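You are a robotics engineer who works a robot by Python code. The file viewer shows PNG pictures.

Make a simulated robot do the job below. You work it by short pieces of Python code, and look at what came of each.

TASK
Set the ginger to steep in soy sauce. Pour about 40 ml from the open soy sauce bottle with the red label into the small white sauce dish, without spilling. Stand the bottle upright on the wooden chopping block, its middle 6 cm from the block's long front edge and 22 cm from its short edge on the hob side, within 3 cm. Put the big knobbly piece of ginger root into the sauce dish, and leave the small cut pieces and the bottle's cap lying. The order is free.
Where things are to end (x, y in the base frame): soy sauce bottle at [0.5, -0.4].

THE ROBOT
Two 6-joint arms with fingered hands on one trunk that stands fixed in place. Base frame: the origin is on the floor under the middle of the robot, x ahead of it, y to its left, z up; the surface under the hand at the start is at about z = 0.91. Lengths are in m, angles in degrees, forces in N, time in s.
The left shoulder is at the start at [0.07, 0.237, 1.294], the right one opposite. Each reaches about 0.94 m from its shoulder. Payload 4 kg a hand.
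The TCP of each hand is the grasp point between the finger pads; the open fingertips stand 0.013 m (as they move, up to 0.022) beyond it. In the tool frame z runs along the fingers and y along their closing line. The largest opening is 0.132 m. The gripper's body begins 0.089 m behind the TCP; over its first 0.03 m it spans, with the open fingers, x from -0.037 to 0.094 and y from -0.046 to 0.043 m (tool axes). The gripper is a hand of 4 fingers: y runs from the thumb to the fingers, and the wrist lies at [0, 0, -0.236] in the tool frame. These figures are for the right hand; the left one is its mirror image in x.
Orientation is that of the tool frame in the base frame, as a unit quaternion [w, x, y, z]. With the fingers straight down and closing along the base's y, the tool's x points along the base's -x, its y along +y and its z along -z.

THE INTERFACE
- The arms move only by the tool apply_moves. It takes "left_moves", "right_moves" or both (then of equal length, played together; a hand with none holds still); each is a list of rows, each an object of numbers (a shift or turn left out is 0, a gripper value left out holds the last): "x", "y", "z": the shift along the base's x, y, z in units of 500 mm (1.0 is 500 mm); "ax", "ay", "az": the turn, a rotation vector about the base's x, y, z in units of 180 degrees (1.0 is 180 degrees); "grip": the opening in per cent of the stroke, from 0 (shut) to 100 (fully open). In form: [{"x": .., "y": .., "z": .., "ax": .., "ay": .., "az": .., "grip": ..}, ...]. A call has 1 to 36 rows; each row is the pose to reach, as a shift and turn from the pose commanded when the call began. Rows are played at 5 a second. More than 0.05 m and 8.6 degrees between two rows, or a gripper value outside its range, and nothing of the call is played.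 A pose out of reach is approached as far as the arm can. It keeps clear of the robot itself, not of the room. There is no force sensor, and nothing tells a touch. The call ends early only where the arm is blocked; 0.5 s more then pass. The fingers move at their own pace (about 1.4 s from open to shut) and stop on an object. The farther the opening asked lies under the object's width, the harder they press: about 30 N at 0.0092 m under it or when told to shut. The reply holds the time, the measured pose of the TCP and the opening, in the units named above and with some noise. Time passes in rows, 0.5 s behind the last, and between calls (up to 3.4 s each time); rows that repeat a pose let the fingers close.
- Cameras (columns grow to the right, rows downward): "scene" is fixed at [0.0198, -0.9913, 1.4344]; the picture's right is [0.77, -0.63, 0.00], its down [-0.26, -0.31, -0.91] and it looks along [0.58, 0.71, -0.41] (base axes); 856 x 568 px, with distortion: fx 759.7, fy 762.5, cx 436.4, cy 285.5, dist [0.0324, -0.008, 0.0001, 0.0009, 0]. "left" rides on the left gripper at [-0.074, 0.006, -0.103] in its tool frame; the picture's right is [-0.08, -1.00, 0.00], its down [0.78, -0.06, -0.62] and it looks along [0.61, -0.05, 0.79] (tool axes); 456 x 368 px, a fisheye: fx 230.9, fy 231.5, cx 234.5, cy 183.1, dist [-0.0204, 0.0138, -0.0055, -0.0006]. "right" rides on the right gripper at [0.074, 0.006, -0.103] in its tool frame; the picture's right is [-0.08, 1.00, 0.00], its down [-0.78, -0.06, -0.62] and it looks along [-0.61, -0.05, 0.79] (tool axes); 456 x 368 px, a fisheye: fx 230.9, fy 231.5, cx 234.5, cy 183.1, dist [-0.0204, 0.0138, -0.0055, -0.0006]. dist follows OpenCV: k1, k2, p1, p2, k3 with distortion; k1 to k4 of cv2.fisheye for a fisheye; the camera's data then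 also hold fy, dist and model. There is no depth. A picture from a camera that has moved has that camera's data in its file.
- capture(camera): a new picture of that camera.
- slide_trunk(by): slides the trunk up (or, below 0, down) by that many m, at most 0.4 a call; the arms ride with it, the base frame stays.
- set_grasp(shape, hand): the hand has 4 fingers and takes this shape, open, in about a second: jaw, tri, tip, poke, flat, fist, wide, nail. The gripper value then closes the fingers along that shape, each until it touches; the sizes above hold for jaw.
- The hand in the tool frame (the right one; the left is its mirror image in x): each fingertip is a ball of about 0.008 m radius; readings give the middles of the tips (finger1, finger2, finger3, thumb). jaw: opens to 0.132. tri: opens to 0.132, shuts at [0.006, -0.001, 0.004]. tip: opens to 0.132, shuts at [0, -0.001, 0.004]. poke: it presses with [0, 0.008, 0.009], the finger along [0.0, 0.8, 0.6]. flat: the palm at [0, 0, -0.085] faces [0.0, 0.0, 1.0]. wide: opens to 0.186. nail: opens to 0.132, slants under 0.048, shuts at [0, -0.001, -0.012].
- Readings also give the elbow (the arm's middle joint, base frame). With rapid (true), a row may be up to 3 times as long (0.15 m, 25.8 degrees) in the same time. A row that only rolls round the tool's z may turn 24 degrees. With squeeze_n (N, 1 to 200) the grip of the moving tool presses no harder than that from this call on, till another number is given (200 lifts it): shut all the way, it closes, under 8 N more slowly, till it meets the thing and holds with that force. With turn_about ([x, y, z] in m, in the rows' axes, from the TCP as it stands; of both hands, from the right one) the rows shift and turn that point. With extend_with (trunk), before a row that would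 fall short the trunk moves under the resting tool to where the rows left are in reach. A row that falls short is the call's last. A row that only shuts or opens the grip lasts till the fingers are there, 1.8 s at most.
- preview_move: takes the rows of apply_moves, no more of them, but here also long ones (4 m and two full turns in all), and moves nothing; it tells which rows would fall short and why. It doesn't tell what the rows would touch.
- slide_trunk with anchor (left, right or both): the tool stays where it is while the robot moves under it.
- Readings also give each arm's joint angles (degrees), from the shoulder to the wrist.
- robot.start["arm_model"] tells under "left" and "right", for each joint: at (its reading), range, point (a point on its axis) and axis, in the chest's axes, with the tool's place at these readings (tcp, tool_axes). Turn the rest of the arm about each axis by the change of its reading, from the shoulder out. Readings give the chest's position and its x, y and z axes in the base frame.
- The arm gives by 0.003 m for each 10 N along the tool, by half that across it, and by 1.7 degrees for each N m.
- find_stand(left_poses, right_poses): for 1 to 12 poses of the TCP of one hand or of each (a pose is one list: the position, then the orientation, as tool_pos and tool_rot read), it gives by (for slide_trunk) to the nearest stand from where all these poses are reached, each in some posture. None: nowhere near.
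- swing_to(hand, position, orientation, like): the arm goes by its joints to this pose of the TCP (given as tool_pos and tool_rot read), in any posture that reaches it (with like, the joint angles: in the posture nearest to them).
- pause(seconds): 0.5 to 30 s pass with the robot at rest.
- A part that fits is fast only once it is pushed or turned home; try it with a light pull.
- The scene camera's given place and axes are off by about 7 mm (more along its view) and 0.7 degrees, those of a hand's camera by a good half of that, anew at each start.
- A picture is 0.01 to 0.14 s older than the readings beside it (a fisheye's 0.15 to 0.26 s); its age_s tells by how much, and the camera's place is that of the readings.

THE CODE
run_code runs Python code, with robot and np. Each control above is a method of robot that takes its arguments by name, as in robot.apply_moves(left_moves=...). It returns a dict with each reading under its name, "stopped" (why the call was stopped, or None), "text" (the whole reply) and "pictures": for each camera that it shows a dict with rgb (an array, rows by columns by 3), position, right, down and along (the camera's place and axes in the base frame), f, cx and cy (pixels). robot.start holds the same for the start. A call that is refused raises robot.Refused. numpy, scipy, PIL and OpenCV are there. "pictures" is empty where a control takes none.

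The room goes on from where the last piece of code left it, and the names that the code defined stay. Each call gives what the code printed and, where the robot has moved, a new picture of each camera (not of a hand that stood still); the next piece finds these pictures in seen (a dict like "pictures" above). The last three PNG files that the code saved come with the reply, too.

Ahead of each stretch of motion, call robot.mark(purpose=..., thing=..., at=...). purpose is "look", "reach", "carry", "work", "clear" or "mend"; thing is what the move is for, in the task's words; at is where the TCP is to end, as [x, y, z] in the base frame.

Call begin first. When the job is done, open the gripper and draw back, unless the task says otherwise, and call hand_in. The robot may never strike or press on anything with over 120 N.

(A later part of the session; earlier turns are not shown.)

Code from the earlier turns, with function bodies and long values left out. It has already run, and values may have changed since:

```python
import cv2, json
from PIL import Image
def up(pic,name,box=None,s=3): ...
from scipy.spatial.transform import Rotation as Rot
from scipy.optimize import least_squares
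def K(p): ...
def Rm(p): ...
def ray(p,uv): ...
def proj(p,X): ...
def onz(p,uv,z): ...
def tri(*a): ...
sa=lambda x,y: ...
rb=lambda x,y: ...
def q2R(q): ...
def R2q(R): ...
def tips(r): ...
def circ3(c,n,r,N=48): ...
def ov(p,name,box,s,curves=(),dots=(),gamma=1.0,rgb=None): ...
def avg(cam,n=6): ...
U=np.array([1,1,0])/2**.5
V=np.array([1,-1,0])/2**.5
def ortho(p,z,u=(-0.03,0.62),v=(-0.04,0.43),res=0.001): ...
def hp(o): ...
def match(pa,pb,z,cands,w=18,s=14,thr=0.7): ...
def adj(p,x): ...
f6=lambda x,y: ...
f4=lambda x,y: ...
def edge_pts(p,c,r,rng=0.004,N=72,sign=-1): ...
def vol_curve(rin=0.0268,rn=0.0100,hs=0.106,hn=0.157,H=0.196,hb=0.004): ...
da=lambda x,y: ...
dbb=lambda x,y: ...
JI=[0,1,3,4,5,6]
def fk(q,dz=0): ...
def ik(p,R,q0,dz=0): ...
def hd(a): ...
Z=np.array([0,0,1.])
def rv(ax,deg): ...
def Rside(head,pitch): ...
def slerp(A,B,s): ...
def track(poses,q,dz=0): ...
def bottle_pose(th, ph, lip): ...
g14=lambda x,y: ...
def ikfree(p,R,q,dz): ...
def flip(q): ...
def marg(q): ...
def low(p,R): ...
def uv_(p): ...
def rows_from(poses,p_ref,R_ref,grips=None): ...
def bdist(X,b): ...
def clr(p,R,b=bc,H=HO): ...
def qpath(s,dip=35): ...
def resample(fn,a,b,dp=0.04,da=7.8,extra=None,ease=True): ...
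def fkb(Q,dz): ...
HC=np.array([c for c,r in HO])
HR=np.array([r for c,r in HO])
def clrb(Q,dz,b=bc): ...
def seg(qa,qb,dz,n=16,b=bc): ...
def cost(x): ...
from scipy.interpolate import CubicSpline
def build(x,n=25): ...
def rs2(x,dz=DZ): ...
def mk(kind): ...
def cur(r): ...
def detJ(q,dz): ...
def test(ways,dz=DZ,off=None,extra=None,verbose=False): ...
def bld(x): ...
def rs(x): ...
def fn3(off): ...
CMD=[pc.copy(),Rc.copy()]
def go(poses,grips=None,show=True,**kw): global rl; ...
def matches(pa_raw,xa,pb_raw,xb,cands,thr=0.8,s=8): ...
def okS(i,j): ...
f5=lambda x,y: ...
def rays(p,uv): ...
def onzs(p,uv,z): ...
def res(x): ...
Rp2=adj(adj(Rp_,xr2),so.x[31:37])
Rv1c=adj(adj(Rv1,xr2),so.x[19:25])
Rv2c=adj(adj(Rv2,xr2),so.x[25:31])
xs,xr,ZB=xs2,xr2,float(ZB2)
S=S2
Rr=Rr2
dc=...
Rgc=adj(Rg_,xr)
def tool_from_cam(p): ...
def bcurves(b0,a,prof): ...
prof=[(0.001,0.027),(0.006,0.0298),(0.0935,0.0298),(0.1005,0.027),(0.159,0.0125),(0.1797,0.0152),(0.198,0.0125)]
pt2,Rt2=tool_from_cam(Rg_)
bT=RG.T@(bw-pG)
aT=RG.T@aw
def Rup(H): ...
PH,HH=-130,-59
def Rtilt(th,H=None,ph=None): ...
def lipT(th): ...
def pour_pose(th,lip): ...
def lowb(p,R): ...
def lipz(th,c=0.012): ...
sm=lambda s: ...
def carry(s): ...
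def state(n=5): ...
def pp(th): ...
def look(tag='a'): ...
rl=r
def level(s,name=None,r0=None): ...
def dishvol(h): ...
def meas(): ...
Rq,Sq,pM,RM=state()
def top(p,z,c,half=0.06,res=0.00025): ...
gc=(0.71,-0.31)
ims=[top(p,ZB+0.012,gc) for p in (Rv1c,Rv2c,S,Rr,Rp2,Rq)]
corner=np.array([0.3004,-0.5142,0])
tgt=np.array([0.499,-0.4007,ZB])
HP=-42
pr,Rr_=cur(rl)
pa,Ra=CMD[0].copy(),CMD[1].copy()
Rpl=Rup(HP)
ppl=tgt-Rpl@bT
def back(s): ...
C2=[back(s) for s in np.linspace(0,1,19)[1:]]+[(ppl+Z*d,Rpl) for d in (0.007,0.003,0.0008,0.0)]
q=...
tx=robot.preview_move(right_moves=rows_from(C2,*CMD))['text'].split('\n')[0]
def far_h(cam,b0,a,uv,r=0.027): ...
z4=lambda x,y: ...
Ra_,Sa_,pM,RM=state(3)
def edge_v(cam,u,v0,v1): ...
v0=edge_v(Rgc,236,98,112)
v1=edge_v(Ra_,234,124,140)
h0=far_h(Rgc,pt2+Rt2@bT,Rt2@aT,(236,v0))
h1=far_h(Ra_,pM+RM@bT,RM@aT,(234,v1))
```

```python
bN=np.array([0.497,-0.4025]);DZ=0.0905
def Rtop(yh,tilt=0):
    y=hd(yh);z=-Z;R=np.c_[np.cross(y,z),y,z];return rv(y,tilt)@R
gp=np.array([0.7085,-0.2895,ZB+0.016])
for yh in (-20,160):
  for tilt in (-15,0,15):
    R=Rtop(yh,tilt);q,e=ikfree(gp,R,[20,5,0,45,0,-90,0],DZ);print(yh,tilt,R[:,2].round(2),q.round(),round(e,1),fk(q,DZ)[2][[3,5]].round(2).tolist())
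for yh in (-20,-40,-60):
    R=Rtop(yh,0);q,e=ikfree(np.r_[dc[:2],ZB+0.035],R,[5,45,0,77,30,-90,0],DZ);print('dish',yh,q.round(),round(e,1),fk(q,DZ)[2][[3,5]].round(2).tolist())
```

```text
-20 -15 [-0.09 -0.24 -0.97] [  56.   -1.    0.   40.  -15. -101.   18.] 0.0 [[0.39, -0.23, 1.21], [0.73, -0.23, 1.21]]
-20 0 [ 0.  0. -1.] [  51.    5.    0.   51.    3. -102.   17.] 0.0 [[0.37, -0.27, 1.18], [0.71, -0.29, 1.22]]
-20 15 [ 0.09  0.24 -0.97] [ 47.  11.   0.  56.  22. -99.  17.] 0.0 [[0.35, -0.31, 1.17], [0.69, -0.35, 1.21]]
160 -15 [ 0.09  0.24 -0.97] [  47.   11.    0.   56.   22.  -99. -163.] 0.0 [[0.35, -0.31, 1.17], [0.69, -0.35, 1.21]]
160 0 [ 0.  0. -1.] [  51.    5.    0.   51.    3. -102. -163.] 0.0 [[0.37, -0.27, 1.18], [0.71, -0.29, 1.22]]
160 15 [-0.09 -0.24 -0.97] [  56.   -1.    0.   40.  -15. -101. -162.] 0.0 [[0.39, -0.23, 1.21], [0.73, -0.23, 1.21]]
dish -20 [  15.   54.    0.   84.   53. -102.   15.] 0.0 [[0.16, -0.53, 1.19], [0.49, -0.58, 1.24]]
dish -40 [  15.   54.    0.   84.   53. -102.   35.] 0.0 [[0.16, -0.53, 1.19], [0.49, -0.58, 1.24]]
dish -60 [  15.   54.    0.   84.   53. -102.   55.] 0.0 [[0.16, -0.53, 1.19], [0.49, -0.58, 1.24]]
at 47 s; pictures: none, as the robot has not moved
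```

```python
pa,Ra=CMD[0].copy(),CMD[1].copy();qa=np.array(rl['right_joint angles'])
pret=pa-0.05*hd(HP)+Z*0.012
qr,e=ikfree(pret,Ra,qa,DZ);print(qr.round())
Rgr=Rtop(-20);Rpre=rv(np.cross(hd(-20),Z),4)@Rgr;print(Rpre[:,2])
gpre=gp+Z*0.06;qgp,e=ikfree(gpre,Rpre,[50,5,0,50,0,-100,17],DZ);print(qgp.round(),e)
def lowq(Q):
    p,R,ps=fkb(Q,DZ);X=p[:,None]+np.einsum('nij,kj->nki',R,HC);return (X[...,2]-HR).min(1)-ZB
def bld(x):
    W=np.zeros((3,7));W[:,JI]=x.reshape(3,6)
    return CubicSpline([0,0.22,0.48,0.75,1],np.vstack([qr,W,qgp]),bc_type='natural')
ss=np.linspace(0,1,25);need=np.interp(ss,[0,0.15,1],[0.03,0.045,0.045])
def rs(x):
    f=bld(x);Q=f(ss);c,p,R=clrb(Q,DZ,bN)
    dR=Rot.from_matrix(R[1:]@R[:-1].transpose(0,2,1)).as_rotvec();h=lambda v:np.maximum(np.atleast_1d(v),0)
    return np.concatenate([np.diff(p,axis=0).ravel()/0.04,np.degrees(dR).ravel()/8,np.diff(Q,axis=0).ravel()/12,np.diff(p,2,axis=0).ravel()/0.02,
      600*h(need-c),600*h(np.interp(ss,[0,0.2,1],[0.03,0.055,0.055])-lowq(Q)),h(Q[:,3]-137),h(-110-Q[:,5]),h(-8-Q[:,1])])
x0=np.array([(qr+(qgp-qr)*s)[JI] for s in (0.22,0.48,0.75)]).ravel()
o=least_squares(rs,x0,x_scale=10,max_nfev=200);f4_=bld(o.x);print(o.cost)
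A4,s4=resample(lambda s:fk(f4_(s),DZ)[:2],0,1,extra=18)
for (p,R),s in zip(A4,s4): print(round(s,2),p.round(3),R[:,2].round(2),f4_(s).round()[JI],clrb(f4_(s)[None],DZ,bN)[0].round(3),lowq(f4_(s)[None]).round(3))
pre=[(pa,Ra),(pa+(pret-pa)*0.15,Ra),(pa+(pret-pa)*0.55,Ra),(pret,Ra)]
print(len(pre+A4),robot.preview_move(right_moves=rows_from(pre+A4,*CMD))['text'].split('\n')[0])
```

```text
[-26.  -8.   0. 125. 103.  40. -21.]
[ 0.0655 -0.0239 -0.9976]
[  50.    5.    0.   62.    2. -109.   17.] 0.000550440075354163
21.018884863629523
0.02 [ 0.458 -0.365  1.06 ] [ 0.76 -0.64 -0.07] [-27.  -8. 126. 101.  37. -20.] [0.048] [0.047]
0.06 [ 0.452 -0.354  1.075] [ 0.81 -0.59 -0.  ] [-30.  -8. 128.  96.  32. -18.] [0.047] [0.05]
0.1 [ 0.447 -0.336  1.09 ] [ 0.86 -0.51  0.05] [-33.  -8. 130.  89.  26. -15.] [0.045] [0.052]
0.15 [ 0.446 -0.315  1.102] [ 0.91 -0.41  0.1 ] [-36.  -8. 131.  83.  19. -12.] [0.045] [0.053]
0.2 [ 0.449 -0.293  1.109] [ 0.94 -0.31  0.12] [-37.  -7. 132.  76.  14.  -8.] [0.045] [0.055]
0.24 [ 0.458 -0.27   1.113] [ 0.97 -0.19  0.14] [-36.  -5. 132.  70.   8.  -4.] [0.047] [0.055]
0.29 [ 0.473 -0.248  1.113] [ 0.99 -0.07  0.14] [-34.  -3. 131.  63.   3.   2.] [0.056] [0.055]
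0.34 [ 0.493 -0.227  1.11 ] [0.99 0.04 0.12] [-31.  -0. 129.  56.  -3.   7.] [0.074] [0.056]
0.39 [ 0.519 -0.21   1.105] [0.99 0.15 0.08] [-26.   3. 127.  49. -10.  13.] [0.089] [0.06]
0.44 [ 0.55  -0.199  1.098] [0.97 0.24 0.01] [-19.   5. 124.  43. -18.  19.] [0.101] [0.07]
0.49 [ 0.582 -0.194  1.093] [ 0.95  0.3  -0.08] [-13.   7. 122.  37. -27.  23.] [0.103] [0.065]
0.54 [ 0.611 -0.192  1.088] [ 0.92  0.33 -0.2 ] [ -6.   8. 119.  33. -38.  26.] [0.099] [0.059]
0.59 [ 0.635 -0.195  1.086] [ 0.89  0.33 -0.32] [  1.   9. 117.  30. -49.  28.] [0.078] [0.056]
0.63 [ 0.653 -0.2    1.084] [ 0.84  0.32 -0.44] [  7.   9. 114.  28. -59.  29.] [0.065] [0.055]
0.68 [ 0.668 -0.207  1.083] [ 0.78  0.3  -0.55] [ 13.   9. 111.  26. -69.  29.] [0.065] [0.056]
0.72 [ 0.68  -0.216  1.082] [ 0.71  0.27 -0.65] [ 19.   8. 107.  23. -79.  29.] [0.067] [0.058]
0.76 [ 0.69  -0.227  1.08 ] [ 0.63  0.23 -0.74] [ 25.   8. 102.  21. -87.  28.] [0.062] [0.059]
0.81 [ 0.699 -0.24   1.074] [ 0.54  0.18 -0.82] [ 30.   7.  96.  18. -93.  26.] [0.065] [0.059]
0.85 [ 0.706 -0.253  1.067] [ 0.43  0.13 -0.89] [ 35.   7.  89.  14. -98.  24.] [0.057] [0.057]
0.9 [ 0.711 -0.266  1.059] [ 0.32  0.08 -0.94] [  40.    6.   81.   11. -102.   22.] [0.055] [0.055]
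0.95 [ 0.712 -0.278  1.052] [ 0.21  0.03 -0.98] [  45.    6.   73.    7. -105.   20.] [0.06] [0.055]
0.98 [ 0.71  -0.286  1.048] [ 0.11 -0.01 -0.99] [  48.    5.   66.    4. -108.   18.] [0.06] [0.056]
1.0 [ 0.708 -0.289  1.046] [ 0.07 -0.02 -1.  ] [  50.    5.   62.    2. -109.   17.] [0.06] [0.058]
27 every row is in reach
at 47 s; pictures: scene
```

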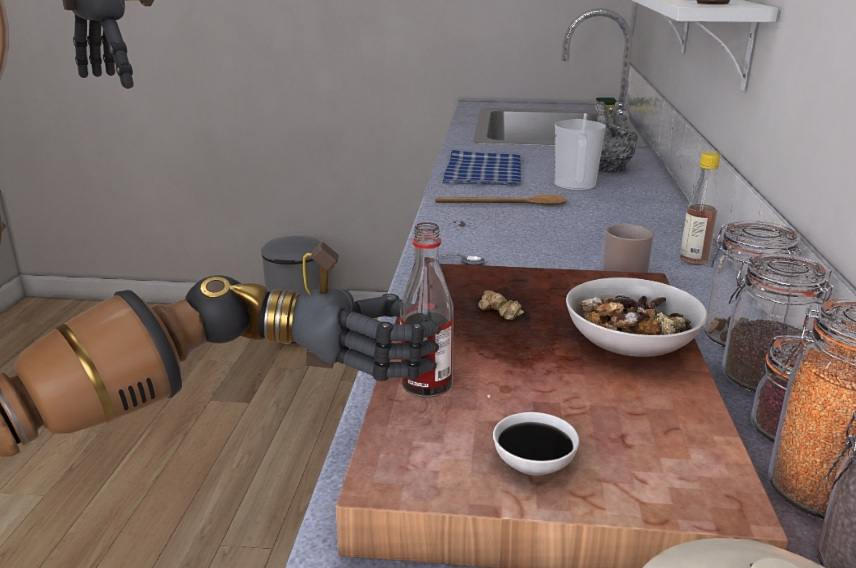

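```python
robot.mark(purpose='clear',thing='soy sauce bottle',at=[float(v) for v in pret])
r=go([(pa,Ra),(pa+(pret-pa)*0.15,Ra),(pa+(pret-pa)*0.55,Ra),(pret,Ra)],[72,100,100,100])
s=adj(robot.capture(camera='scene')['pictures']['scene'],xs)
ov(s,'a.png',(330,190,490,400),5,bcurves(np.r_[bN,ZB],Z,prof),[],0.8)
# red ring still where it was?
g_=s['rgb'].astype(int)[225:260,405:450];m=(g_[...,0]>150)&(g_[...,1]<90);yy,xx=np.nonzero(m);print('ring',xx.mean()+405,yy.mean()+225,proj(s,np.r_[bN,ZB+0.1797]))
if r['stopped'] is None and r['right_grip_width']>0.12 and abs(xx.mean()+405-427)<4:
    robot.mark(purpose='reach',thing='big knobbly piece of ginger root',at=[float(v) for v in gp])
    r=go(A4)
```

```text
t 49.6 stopped None pos [ 0.4592 -0.3716  1.0523] err [-0.002  -0.0019  0.0005] [ 0.23 -0.21  0.4 ] grip 0.1321 q [-25.9, -6.4, 0.0, 125.6, 104.7, 40.7, -20.4] chest z 1.3835
ring 423.54545454545456 244.6969696969697 [[426.6652 241.7003]]
time: 52.1
left_tool_pos: [0.4359, 0.3714, 1.2345]
left_tool_rot: [0.0, -0.001, 1.0, -0.001]
left_grip_width: 0.1318
left_shape: jaw
left_fingertips: [[-0.0234, 0.0744, 0.0052], [-0.0006, 0.0737, 0.0048], [0.0232, 0.0742, 0.0047], [-0.0004, -0.0759, 0.0038]]
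left_joint angles: [-11.4, 139.9, 0.0, 121.2, -49.5, 56.1, -66.2]
left_elbow: [0.1552, 0.4692, 1.6472]
right_tool_pos: [0.484, -0.2348, 1.109]
right_tool_rot: [0.162, 0.641, 0.148, 0.736]
right_grip_width: 0.1321
right_shape: jaw
right_fingertips: [[0.0233, 0.0736, 0.0044], [-0.0005, 0.0741, 0.0047], [-0.0221, 0.0735, 0.0052], [0.0003, -0.0762, 0.0041]]
right_joint angles: [-31.8, 0.4, 0.0, 129.7, 79.0, -0.4, -14.0]
right_elbow: [-0.0938, -0.2382, 1.0641]
right hand out of reach, approached as far as the arm can: row 8 (row 8: the arm can't take that pose from this posture; short by 0.01 m and 3.0 degrees)
right joints allow a turn about the tool's z of: [270.0, -360.0]
trunk travel left (down, up): [-0.866, 0.074]
chest position: [0.0013, 0.0003, 1.3837]
chest axes: [[1.0, -0.0009, -0.0008], [0.0009, 1.0, -0.0003], [0.0008, 0.0003, 1.0]]
t 52.1 stopped None pos [ 0.484  -0.2348  1.109 ] err [-0.2245  0.0547  0.0625] [ 39.98 -89.02 -29.98] grip 0.1321 q [-31.8, 0.4, 0.0, 129.7, 79.0, -0.4, -14.0] chest z 1.3837
at 52 s; pictures: scene, right, a.png
```

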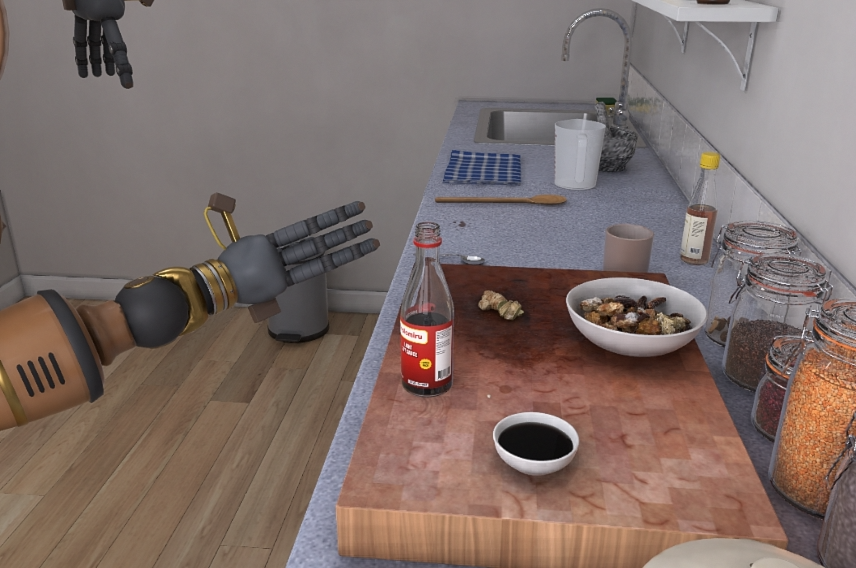

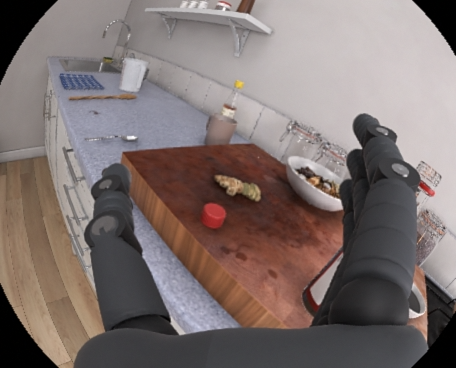

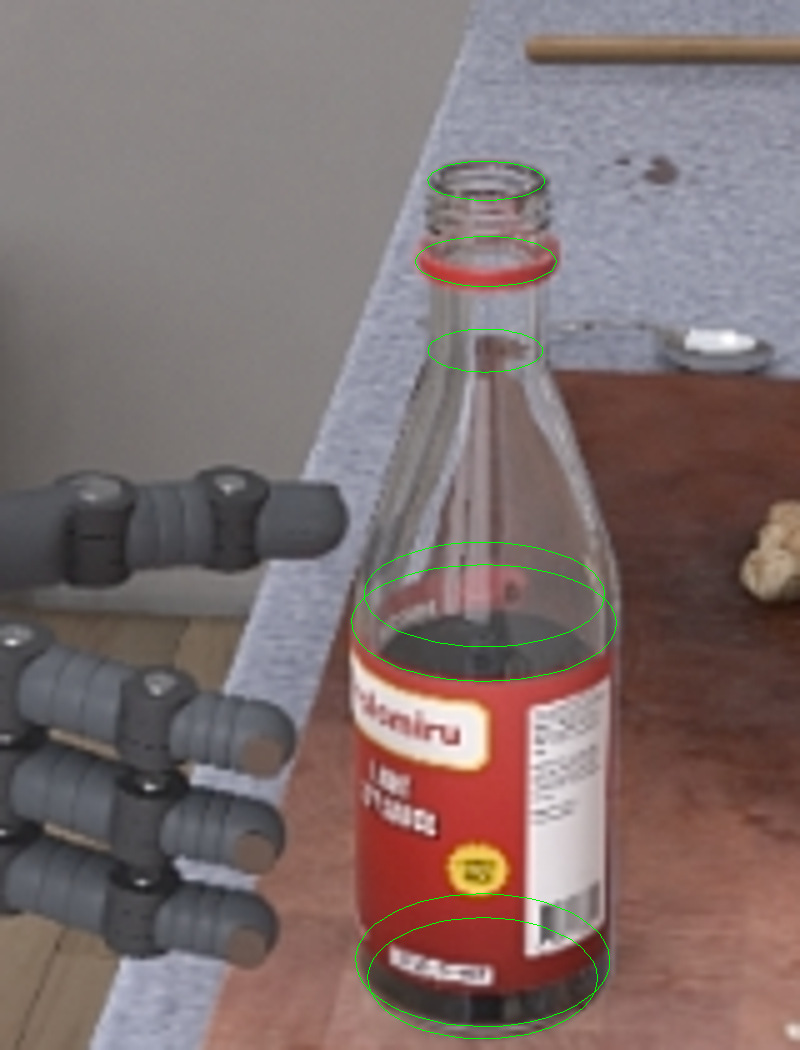

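```python
tx=robot.preview_move(right_moves=[dict(x=0.0)])['text'];print(tx)
print(tips(rl));print(A4[7][0]+np.array(rl['right_fingertips'])@A4[7][1].T)
qa=np.array(rl['right_joint angles'])
print(fk(qa,DZ)[0],cur(rl)[0])
def bld(x):
    W=np.zeros((3,7));W[:,JI]=x.reshape(3,6)
    return CubicSpline([0,0.18,0.45,0.73,1],np.vstack([qa,W,qgp]),bc_type='natural')
ss=np.linspace(0,1,25)
def rs(x):
    f=bld(x);Q=f(ss);c,p,R=clrb(Q,DZ,bN)
    dR=Rot.from_matrix(R[1:]@R[:-1].transpose(0,2,1)).as_rotvec();h=lambda v:np.maximum(np.atleast_1d(v),0)
    w=np.exp(-(Q[1:,5]/18)**2)
    return np.concatenate([np.diff(p,axis=0).ravel()/0.04,np.degrees(dR).ravel()/8,np.diff(Q,axis=0).ravel()/12,np.diff(p,2,axis=0).ravel()/0.02,
      600*h(0.055-c),600*h(0.055-lowq(Q)),h(Q[:,3]-137),h(-110-Q[:,5]),h(-8-Q[:,1]),2*w*np.diff(Q[:,4]),w*np.diff(Q[:,6]),h(Q[4,5]+20)])
x0=np.array([(qa+(qgp-qa)*s)[JI] for s in (0.18,0.45,0.73)]).ravel()
o=least_squares(rs,x0,x_scale=10,max_nfev=200);f5_=bld(o.x);print(o.cost)
dp=cur(rl)[0]-fk(qa,DZ)[0];dRm=cur(rl)[1]@fk(qa,DZ)[1].T
def fn5(s):
    p,R,_=fk(f5_(s),DZ);return p+dp*(1-s),slerp(dRm,np.eye(3),s)@R
A5,s5=resample(fn5,0,1,extra=14,da=7.5)
for (p,R),s in zip(A5,s5): print(round(s,2),p.round(3),R[:,2].round(2),f5_(s).round()[JI],clrb(f5_(s)[None],DZ,bN)[0].round(3),lowq(f5_(s)[None]).round(3))
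print(robot.preview_move(right_moves=rows_from(A5,*CMD))['text'])
```

```text
every row is in reach
right fingertips at the last pose, as now bent (base frame): [[0.484, -0.292, 1.162], [0.487, -0.302, 1.142], [0.49, -0.312, 1.121], [0.494, -0.167, 1.077]]
[[ 0.4818 -0.2913  1.1617]
 [ 0.4851 -0.3019  1.1407]
 [ 0.4884 -0.3106  1.1212]
 [ 0.4917 -0.1658  1.0774]]
[[ 0.4931 -0.2821  1.1649]
 [ 0.4965 -0.2933  1.1441]
 [ 0.4998 -0.3024  1.1248]
 [ 0.4985 -0.1589  1.0768]]
[ 0.486  -0.2364  1.1112] [ 0.484  -0.2348  1.109 ]
13.405372792132379
0.02 [ 0.491 -0.225  1.11 ] [0.99 0.06 0.14] [-30.   1. 129.  79.  -3. -14.] [0.075] [0.054]
0.05 [ 0.503 -0.207  1.112] [0.98 0.16 0.14] [-28.   3. 128.  79.  -8. -14.] [0.091] [0.055]
0.1 [ 0.517 -0.185  1.113] [0.95 0.28 0.13] [-24.   5. 126.  79. -14. -14.] [0.112] [0.058]
0.15 [ 0.53  -0.166  1.113] [0.91 0.4  0.11] [-20.   7. 124.  78. -21. -13.] [0.129] [0.063]
0.21 [ 0.546 -0.149  1.11 ] [0.86 0.5  0.06] [-16.   8. 122.  75. -28. -10.] [0.125] [0.071]
0.28 [ 0.567 -0.139  1.104] [ 0.82  0.57 -0.02] [-10.   9. 119.  70. -35.  -5.] [0.102] [0.077]
0.35 [ 0.592 -0.136  1.096] [ 0.79  0.6  -0.11] [ -4.  10. 116.  63. -42.   1.] [0.083] [0.069]
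0.42 [ 0.618 -0.138  1.089] [ 0.77  0.6  -0.23] [  2.   9. 113.  56. -50.   7.] [0.066] [0.062]
0.49 [ 0.641 -0.143  1.084] [ 0.74  0.58 -0.35] [  8.   9. 110.  49. -58.  12.] [0.056] [0.057]
0.55 [ 0.658 -0.152  1.081] [ 0.7   0.54 -0.47] [ 13.   8. 107.  43. -67.  15.] [0.056] [0.055]
0.61 [ 0.672 -0.164  1.078] [ 0.66  0.49 -0.58] [ 18.   8. 104.  37. -75.  18.] [0.063] [0.055]
0.66 [ 0.683 -0.178  1.076] [ 0.6   0.43 -0.68] [ 23.   7. 101.  32. -83.  19.] [0.059] [0.056]
0.71 [ 0.692 -0.195  1.074] [ 0.54  0.36 -0.76] [ 28.   7.  97.  28. -89.  20.] [0.062] [0.058]
0.77 [ 0.7   -0.213  1.07 ] [ 0.47  0.28 -0.84] [ 33.   6.  92.  23. -95.  20.] [0.062] [0.058]
0.82 [ 0.707 -0.232  1.064] [ 0.39  0.21 -0.9 ] [ 37.   6.  86.  18. -99.  20.] [0.058] [0.057]
0.88 [ 0.711 -0.251  1.057] [ 0.29  0.13 -0.95] [  41.    6.   79.   13. -103.   19.] [0.058] [0.056]
0.93 [ 0.712 -0.269  1.051] [ 0.19  0.06 -0.98] [  45.    5.   71.    8. -106.   18.] [0.063] [0.055]
0.98 [ 0.71  -0.283  1.047] [ 0.11  0.   -0.99] [  49.    5.   65.    4. -108.   18.] [0.06] [0.056]
1.0 [ 0.708 -0.289  1.046] [ 0.07 -0.02 -1.  ] [  50.    5.   62.    2. -109.   17.] [0.06] [0.058]
every row is in reach
right fingertips at the last pose, as now bent (base frame): [[0.788, -0.293, 1.047], [0.78, -0.315, 1.047], [0.772, -0.337, 1.047], [0.639, -0.264, 1.038]]
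at 52 s; pictures: scene
```

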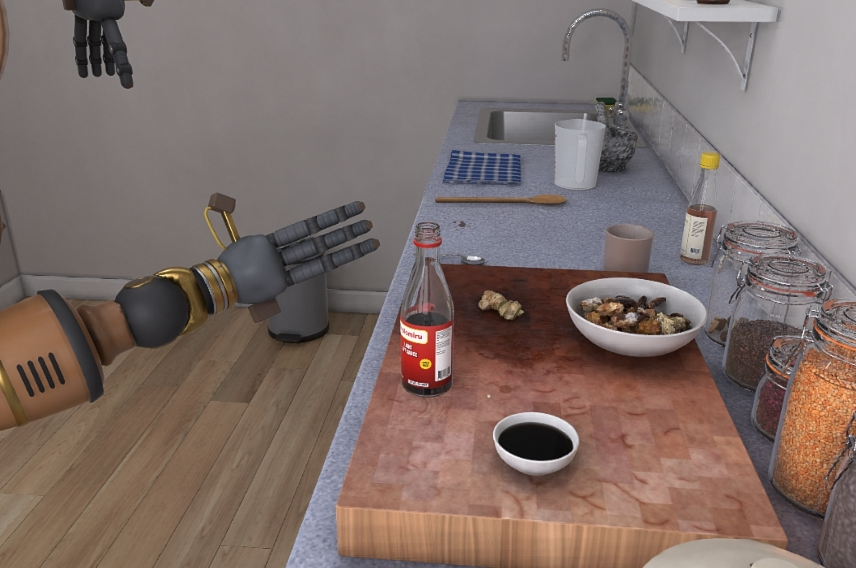

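```python
robot.mark(purpose='reach',thing='big knobbly piece of ginger root',at=[float(v) for v in gp])
r=robot.set_grasp(shape='tip',hand='right');print(r['right_fingertips'],r['right_grip_width'],r['right_tool_pos'],r['right_joint angles']);rl=r
ft=np.array(r['right_fingertips'])
cl=min(min(bdist(p+R@t,bN)-0.01 for t in ft) for p,R in A5);lw=min(min((p+R@t)[2] for t in ft)-ZB-0.008 for p,R in A5);print(cl,lw)
if cl>0.03 and lw>0.04:
    r=go(A5,list(np.r_[np.linspace(100,42,12),[42]*(len(A5)-12)]));print(r['right_fingertips'])
```

```text
[[0.0221, 0.0982, -0.0067], [-0.0005, 0.0741, 0.0047], [-0.0231, 0.1015, -0.0105], [0.0003, -0.0762, 0.0041]] 0.1321 [0.4836, -0.2348, 1.1093] [-31.8, 0.4, 0.0, 129.8, 79.0, -0.4, -14.0]
0.05161824922323196 0.05529913365374884
t 58.0 stopped None pos [ 0.7109 -0.2897  1.0471] err [ 0.0024 -0.0002  0.0006] [0.04 0.05 0.37] grip 0.0556 q [50.9, 5.0, 0.0, 61.2, 2.1, -108.4, 16.6] chest z 1.3823
[[0.0229, 0.1033, -0.0123], [-0.0001, 0.0359, 0.004], [-0.0235, 0.1, -0.0099], [-0.0002, -0.0372, 0.0032]]
at 58 s; pictures: scene, right
```

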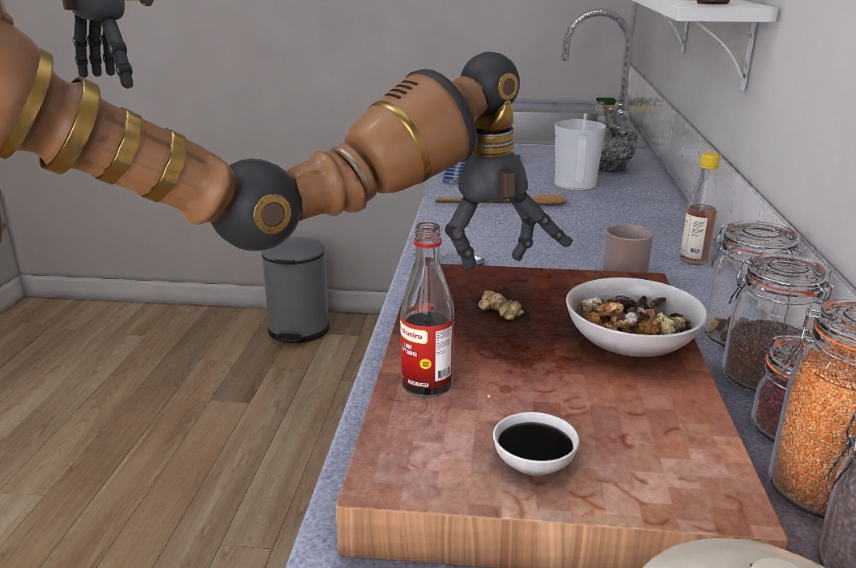

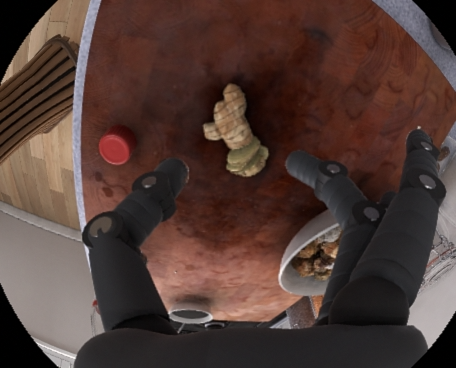

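```python
Rz,Sz,pM,RM=state()
up(Rz,'a.png',(190,70,290,190),10)
ims=[top(p,ZB+h,gc,0.05,0.0002) for h in (0.008,0.014) for p in (Rz,Rv1c,S)]
for im in ims: pass
Image.fromarray(np.vstack([np.hstack(ims[:3]),np.hstack(ims[3:])])).save('b.png')
print(pM,Rz['position'])
```

```text
[ 0.711  -0.2901  1.0469] [ 0.7326 -0.22    1.1498]
at 58 s; pictures: a.png, b.png
```

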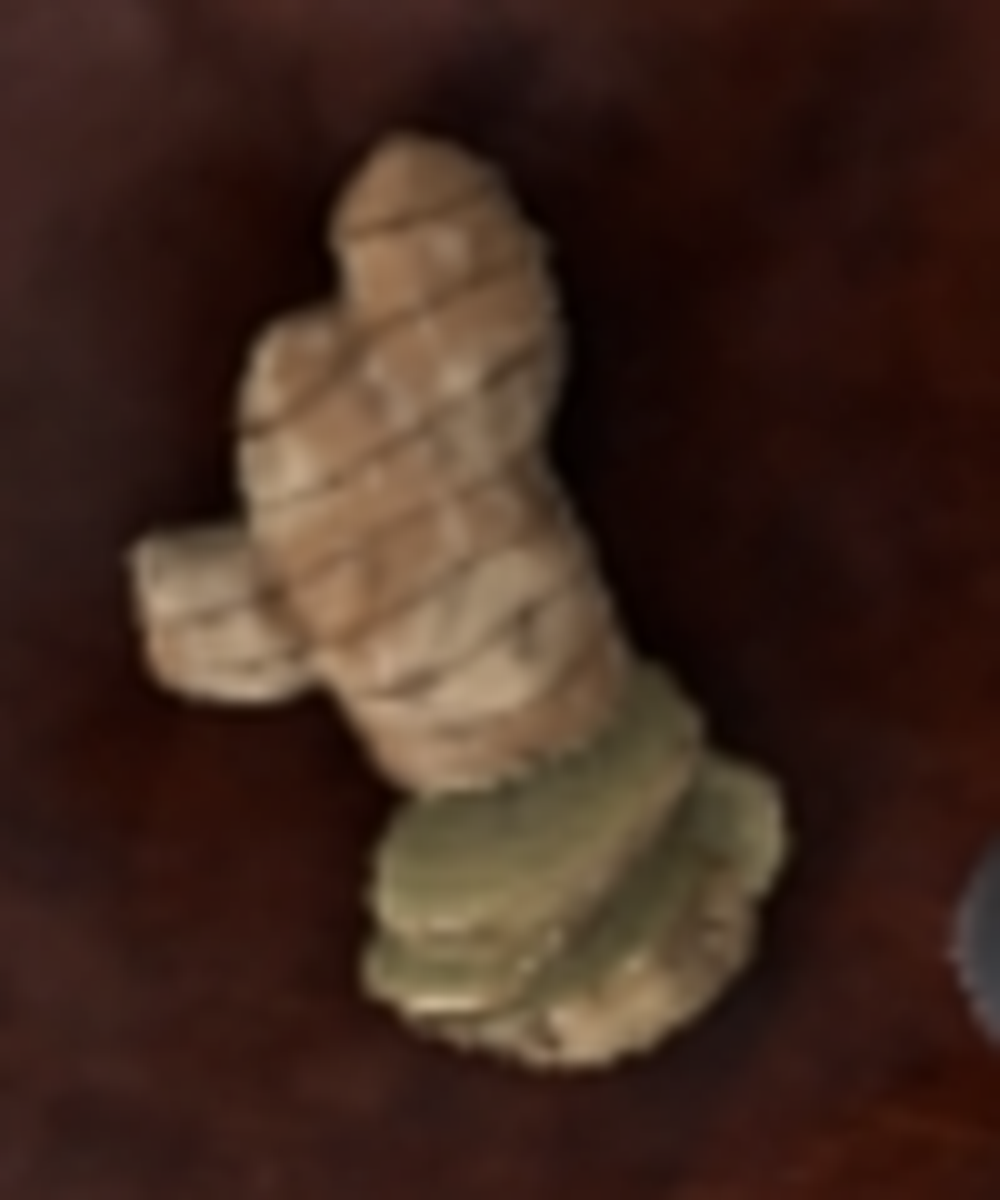

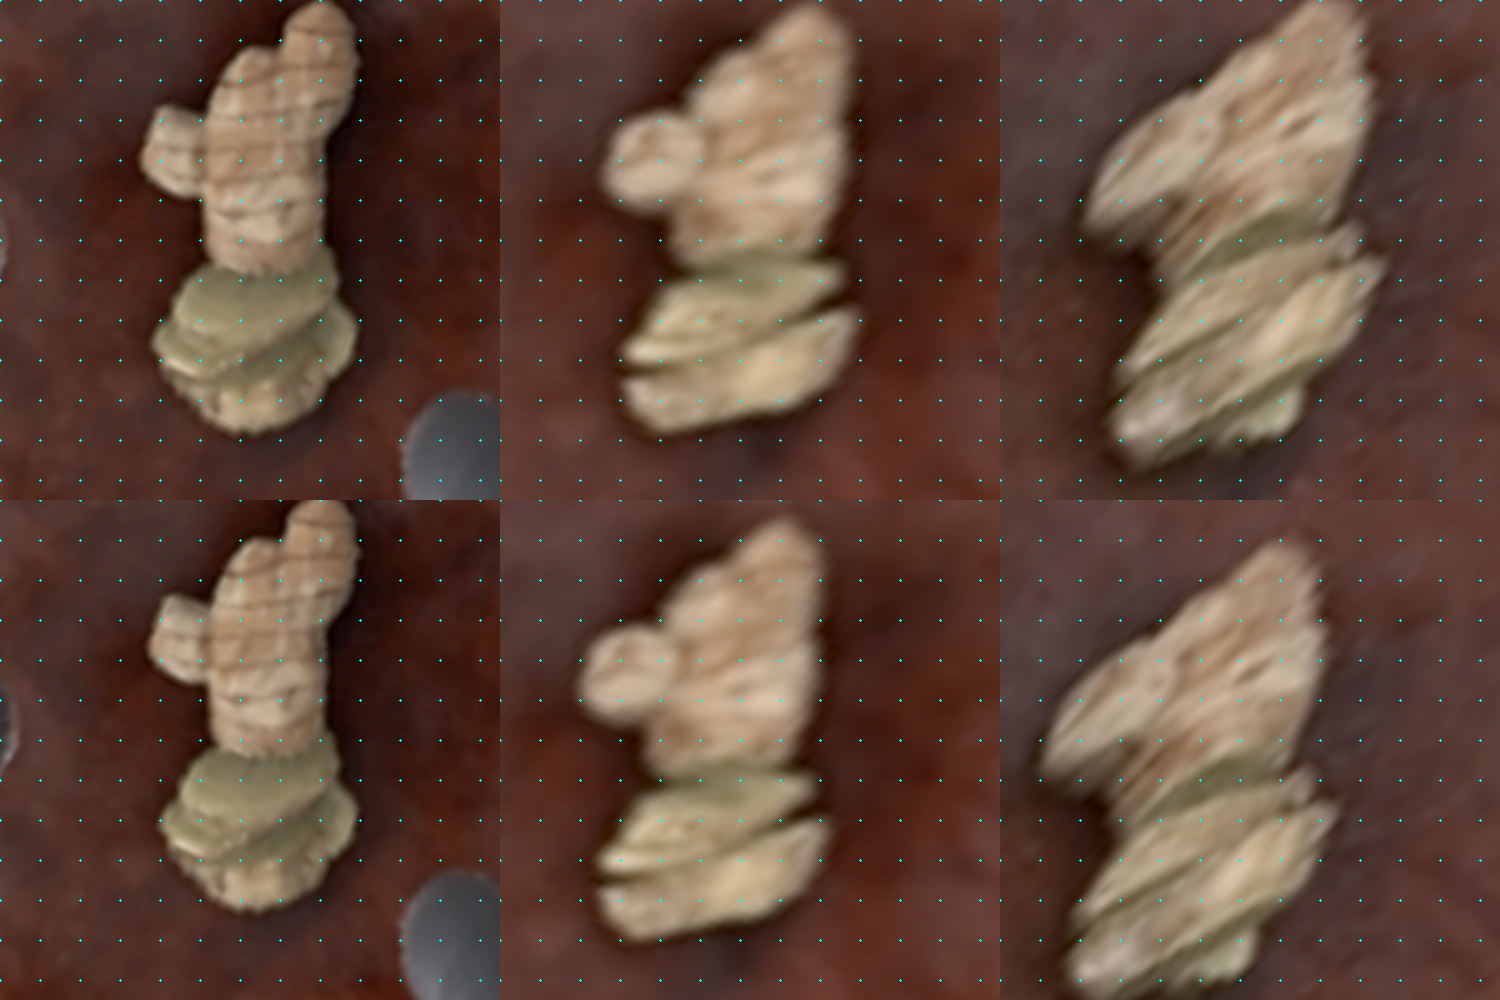

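```python
pr,Rr_=cur(rl);CMD[0],CMD[1]=(pM+pr)/2,slerp(RM,Rr_,0.5)
gmid=np.array([0.7140,-0.2807,ZB+0.0152]);Rgr=Rtop(-20);gp=gmid+0.001*hd(-20)
pa,Ra=CMD[0].copy(),CMD[1].copy()
D=[(pa+(gp-pa)*np.array([min(1,1.6*s),min(1,1.6*s),s]),slerp(Ra,Rgr,min(1,1.5*s))) for s in (0.12,0.36,0.62,0.83,0.95,1.0)]
robot.mark(purpose='reach',thing='big knobbly piece of ginger root',at=[float(v) for v in gp])
r=go(D,[40,37,35,35,35,35]);print(tips(r))
Rz2,Sz2,pM,RM=state(3);print(pM)
T2=pM+np.array(r['right_fingertips'])@RM.T
ov(Rz2,'a.png',(130,100,340,270),6,[circ3(t,t-Rz2['position'],0.008) for t in T2[[1,3]]],T2[[1,3]],0.7)
ov(Sz2,'b.png',(440,255,580,345),9,[circ3(t,t-S['position'],0.008) for t in T2[[1,3]]],T2[[1,3]],0.7)
```

```text
t 59.8 stopped None pos [ 0.7129 -0.2807  0.9851] err [-0.002   0.0003 -0.0006] [-0.28 -0.2   0.05] grip 0.0462 q [52.4, 4.2, 0.0, 48.1, 2.4, -100.3, 17.2] chest z 1.3825
[[ 0.8164 -0.2943  0.9981]
 [ 0.7418 -0.2911  0.9795]
 [ 0.7945 -0.3346  0.9908]
 [ 0.681  -0.2695  0.9807]]
[ 0.7153 -0.2796  0.9858]
at 60 s; pictures: scene, right, a.png, b.png
```

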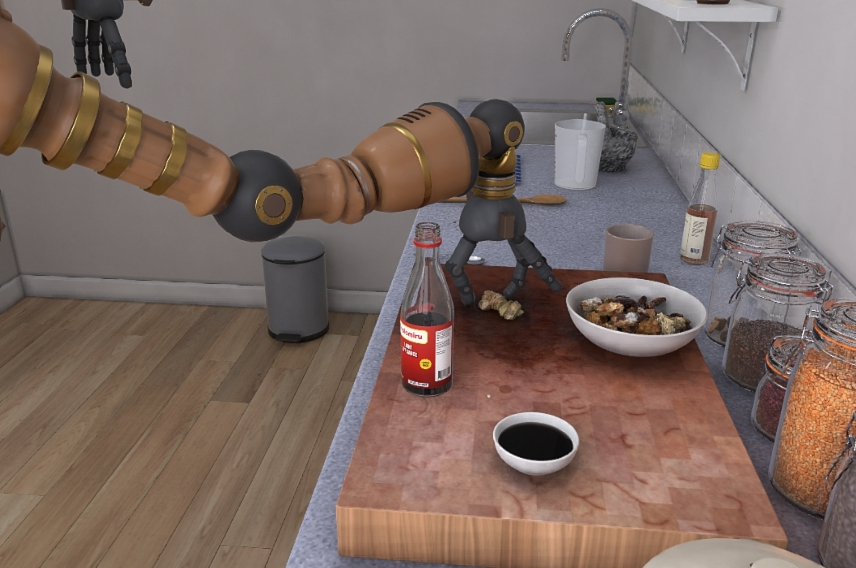

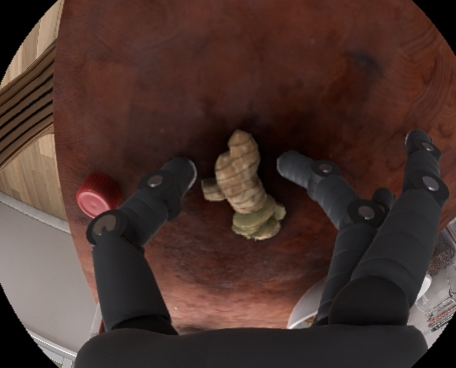

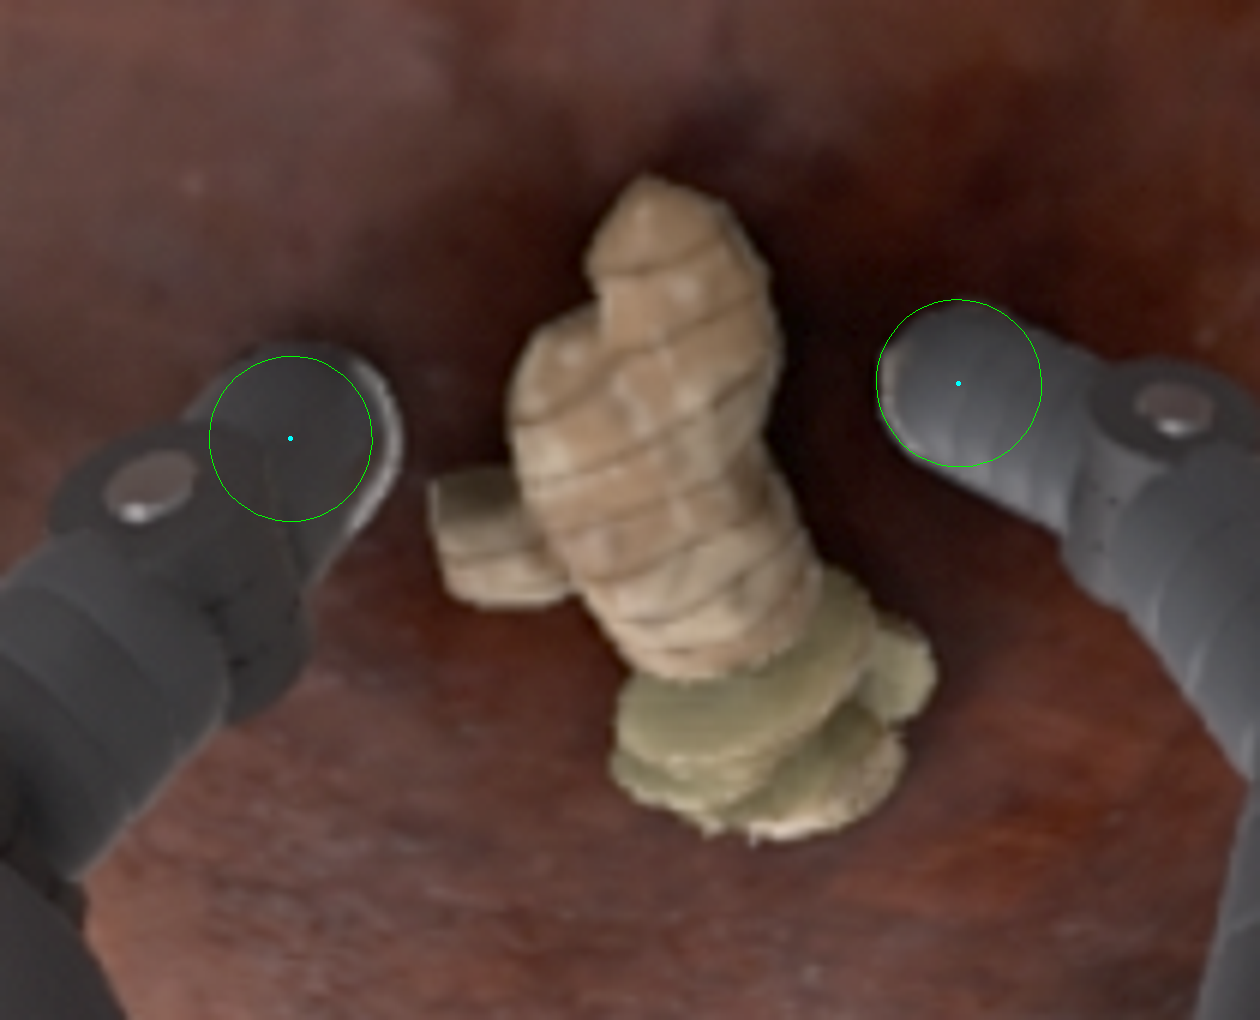

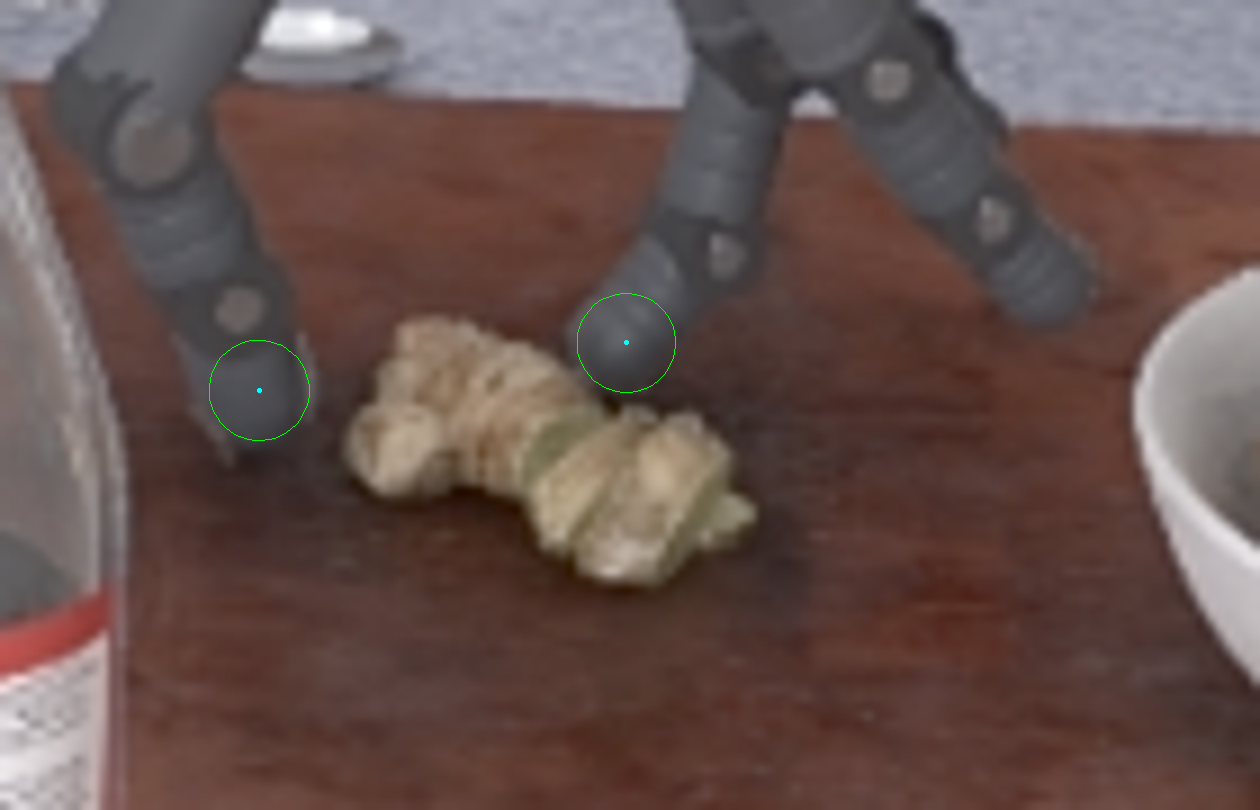

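```python
r=go([(gp,Rgr)],[0],squeeze_n=8);print(r['right_fingertips'])
Rz3,Sz3,pM,RM=state(3);print(pM)
T2=pM+np.array(r['right_fingertips'])@RM.T
ov(Rz3,'a.png',(130,100,340,270),6,[circ3(t,t-Rz3['position'],0.008) for t in T2[[1,3]]],T2[[1,3]],0.7)
ov(Sz3,'b.png',(440,255,580,345),9,[],[],0.7)
```

```text
t 62.4 stopped None pos [ 0.7139 -0.2803  0.9842] err [-0.001   0.0007 -0.0015] [-0.28 -0.2   0.05] grip 0.017 q [52.3, 4.0, 0.0, 48.3, 2.3, -100.5, 17.3] chest z 1.3816
[[0.0231, 0.0803, 0.0025], [-0.0001, 0.0153, 0.0053], [-0.0233, 0.0856, 0.0006], [-0.0003, -0.0177, 0.0033]]
[ 0.714  -0.2792  0.9859]
at 62 s; pictures: scene, right, a.png, b.png
```

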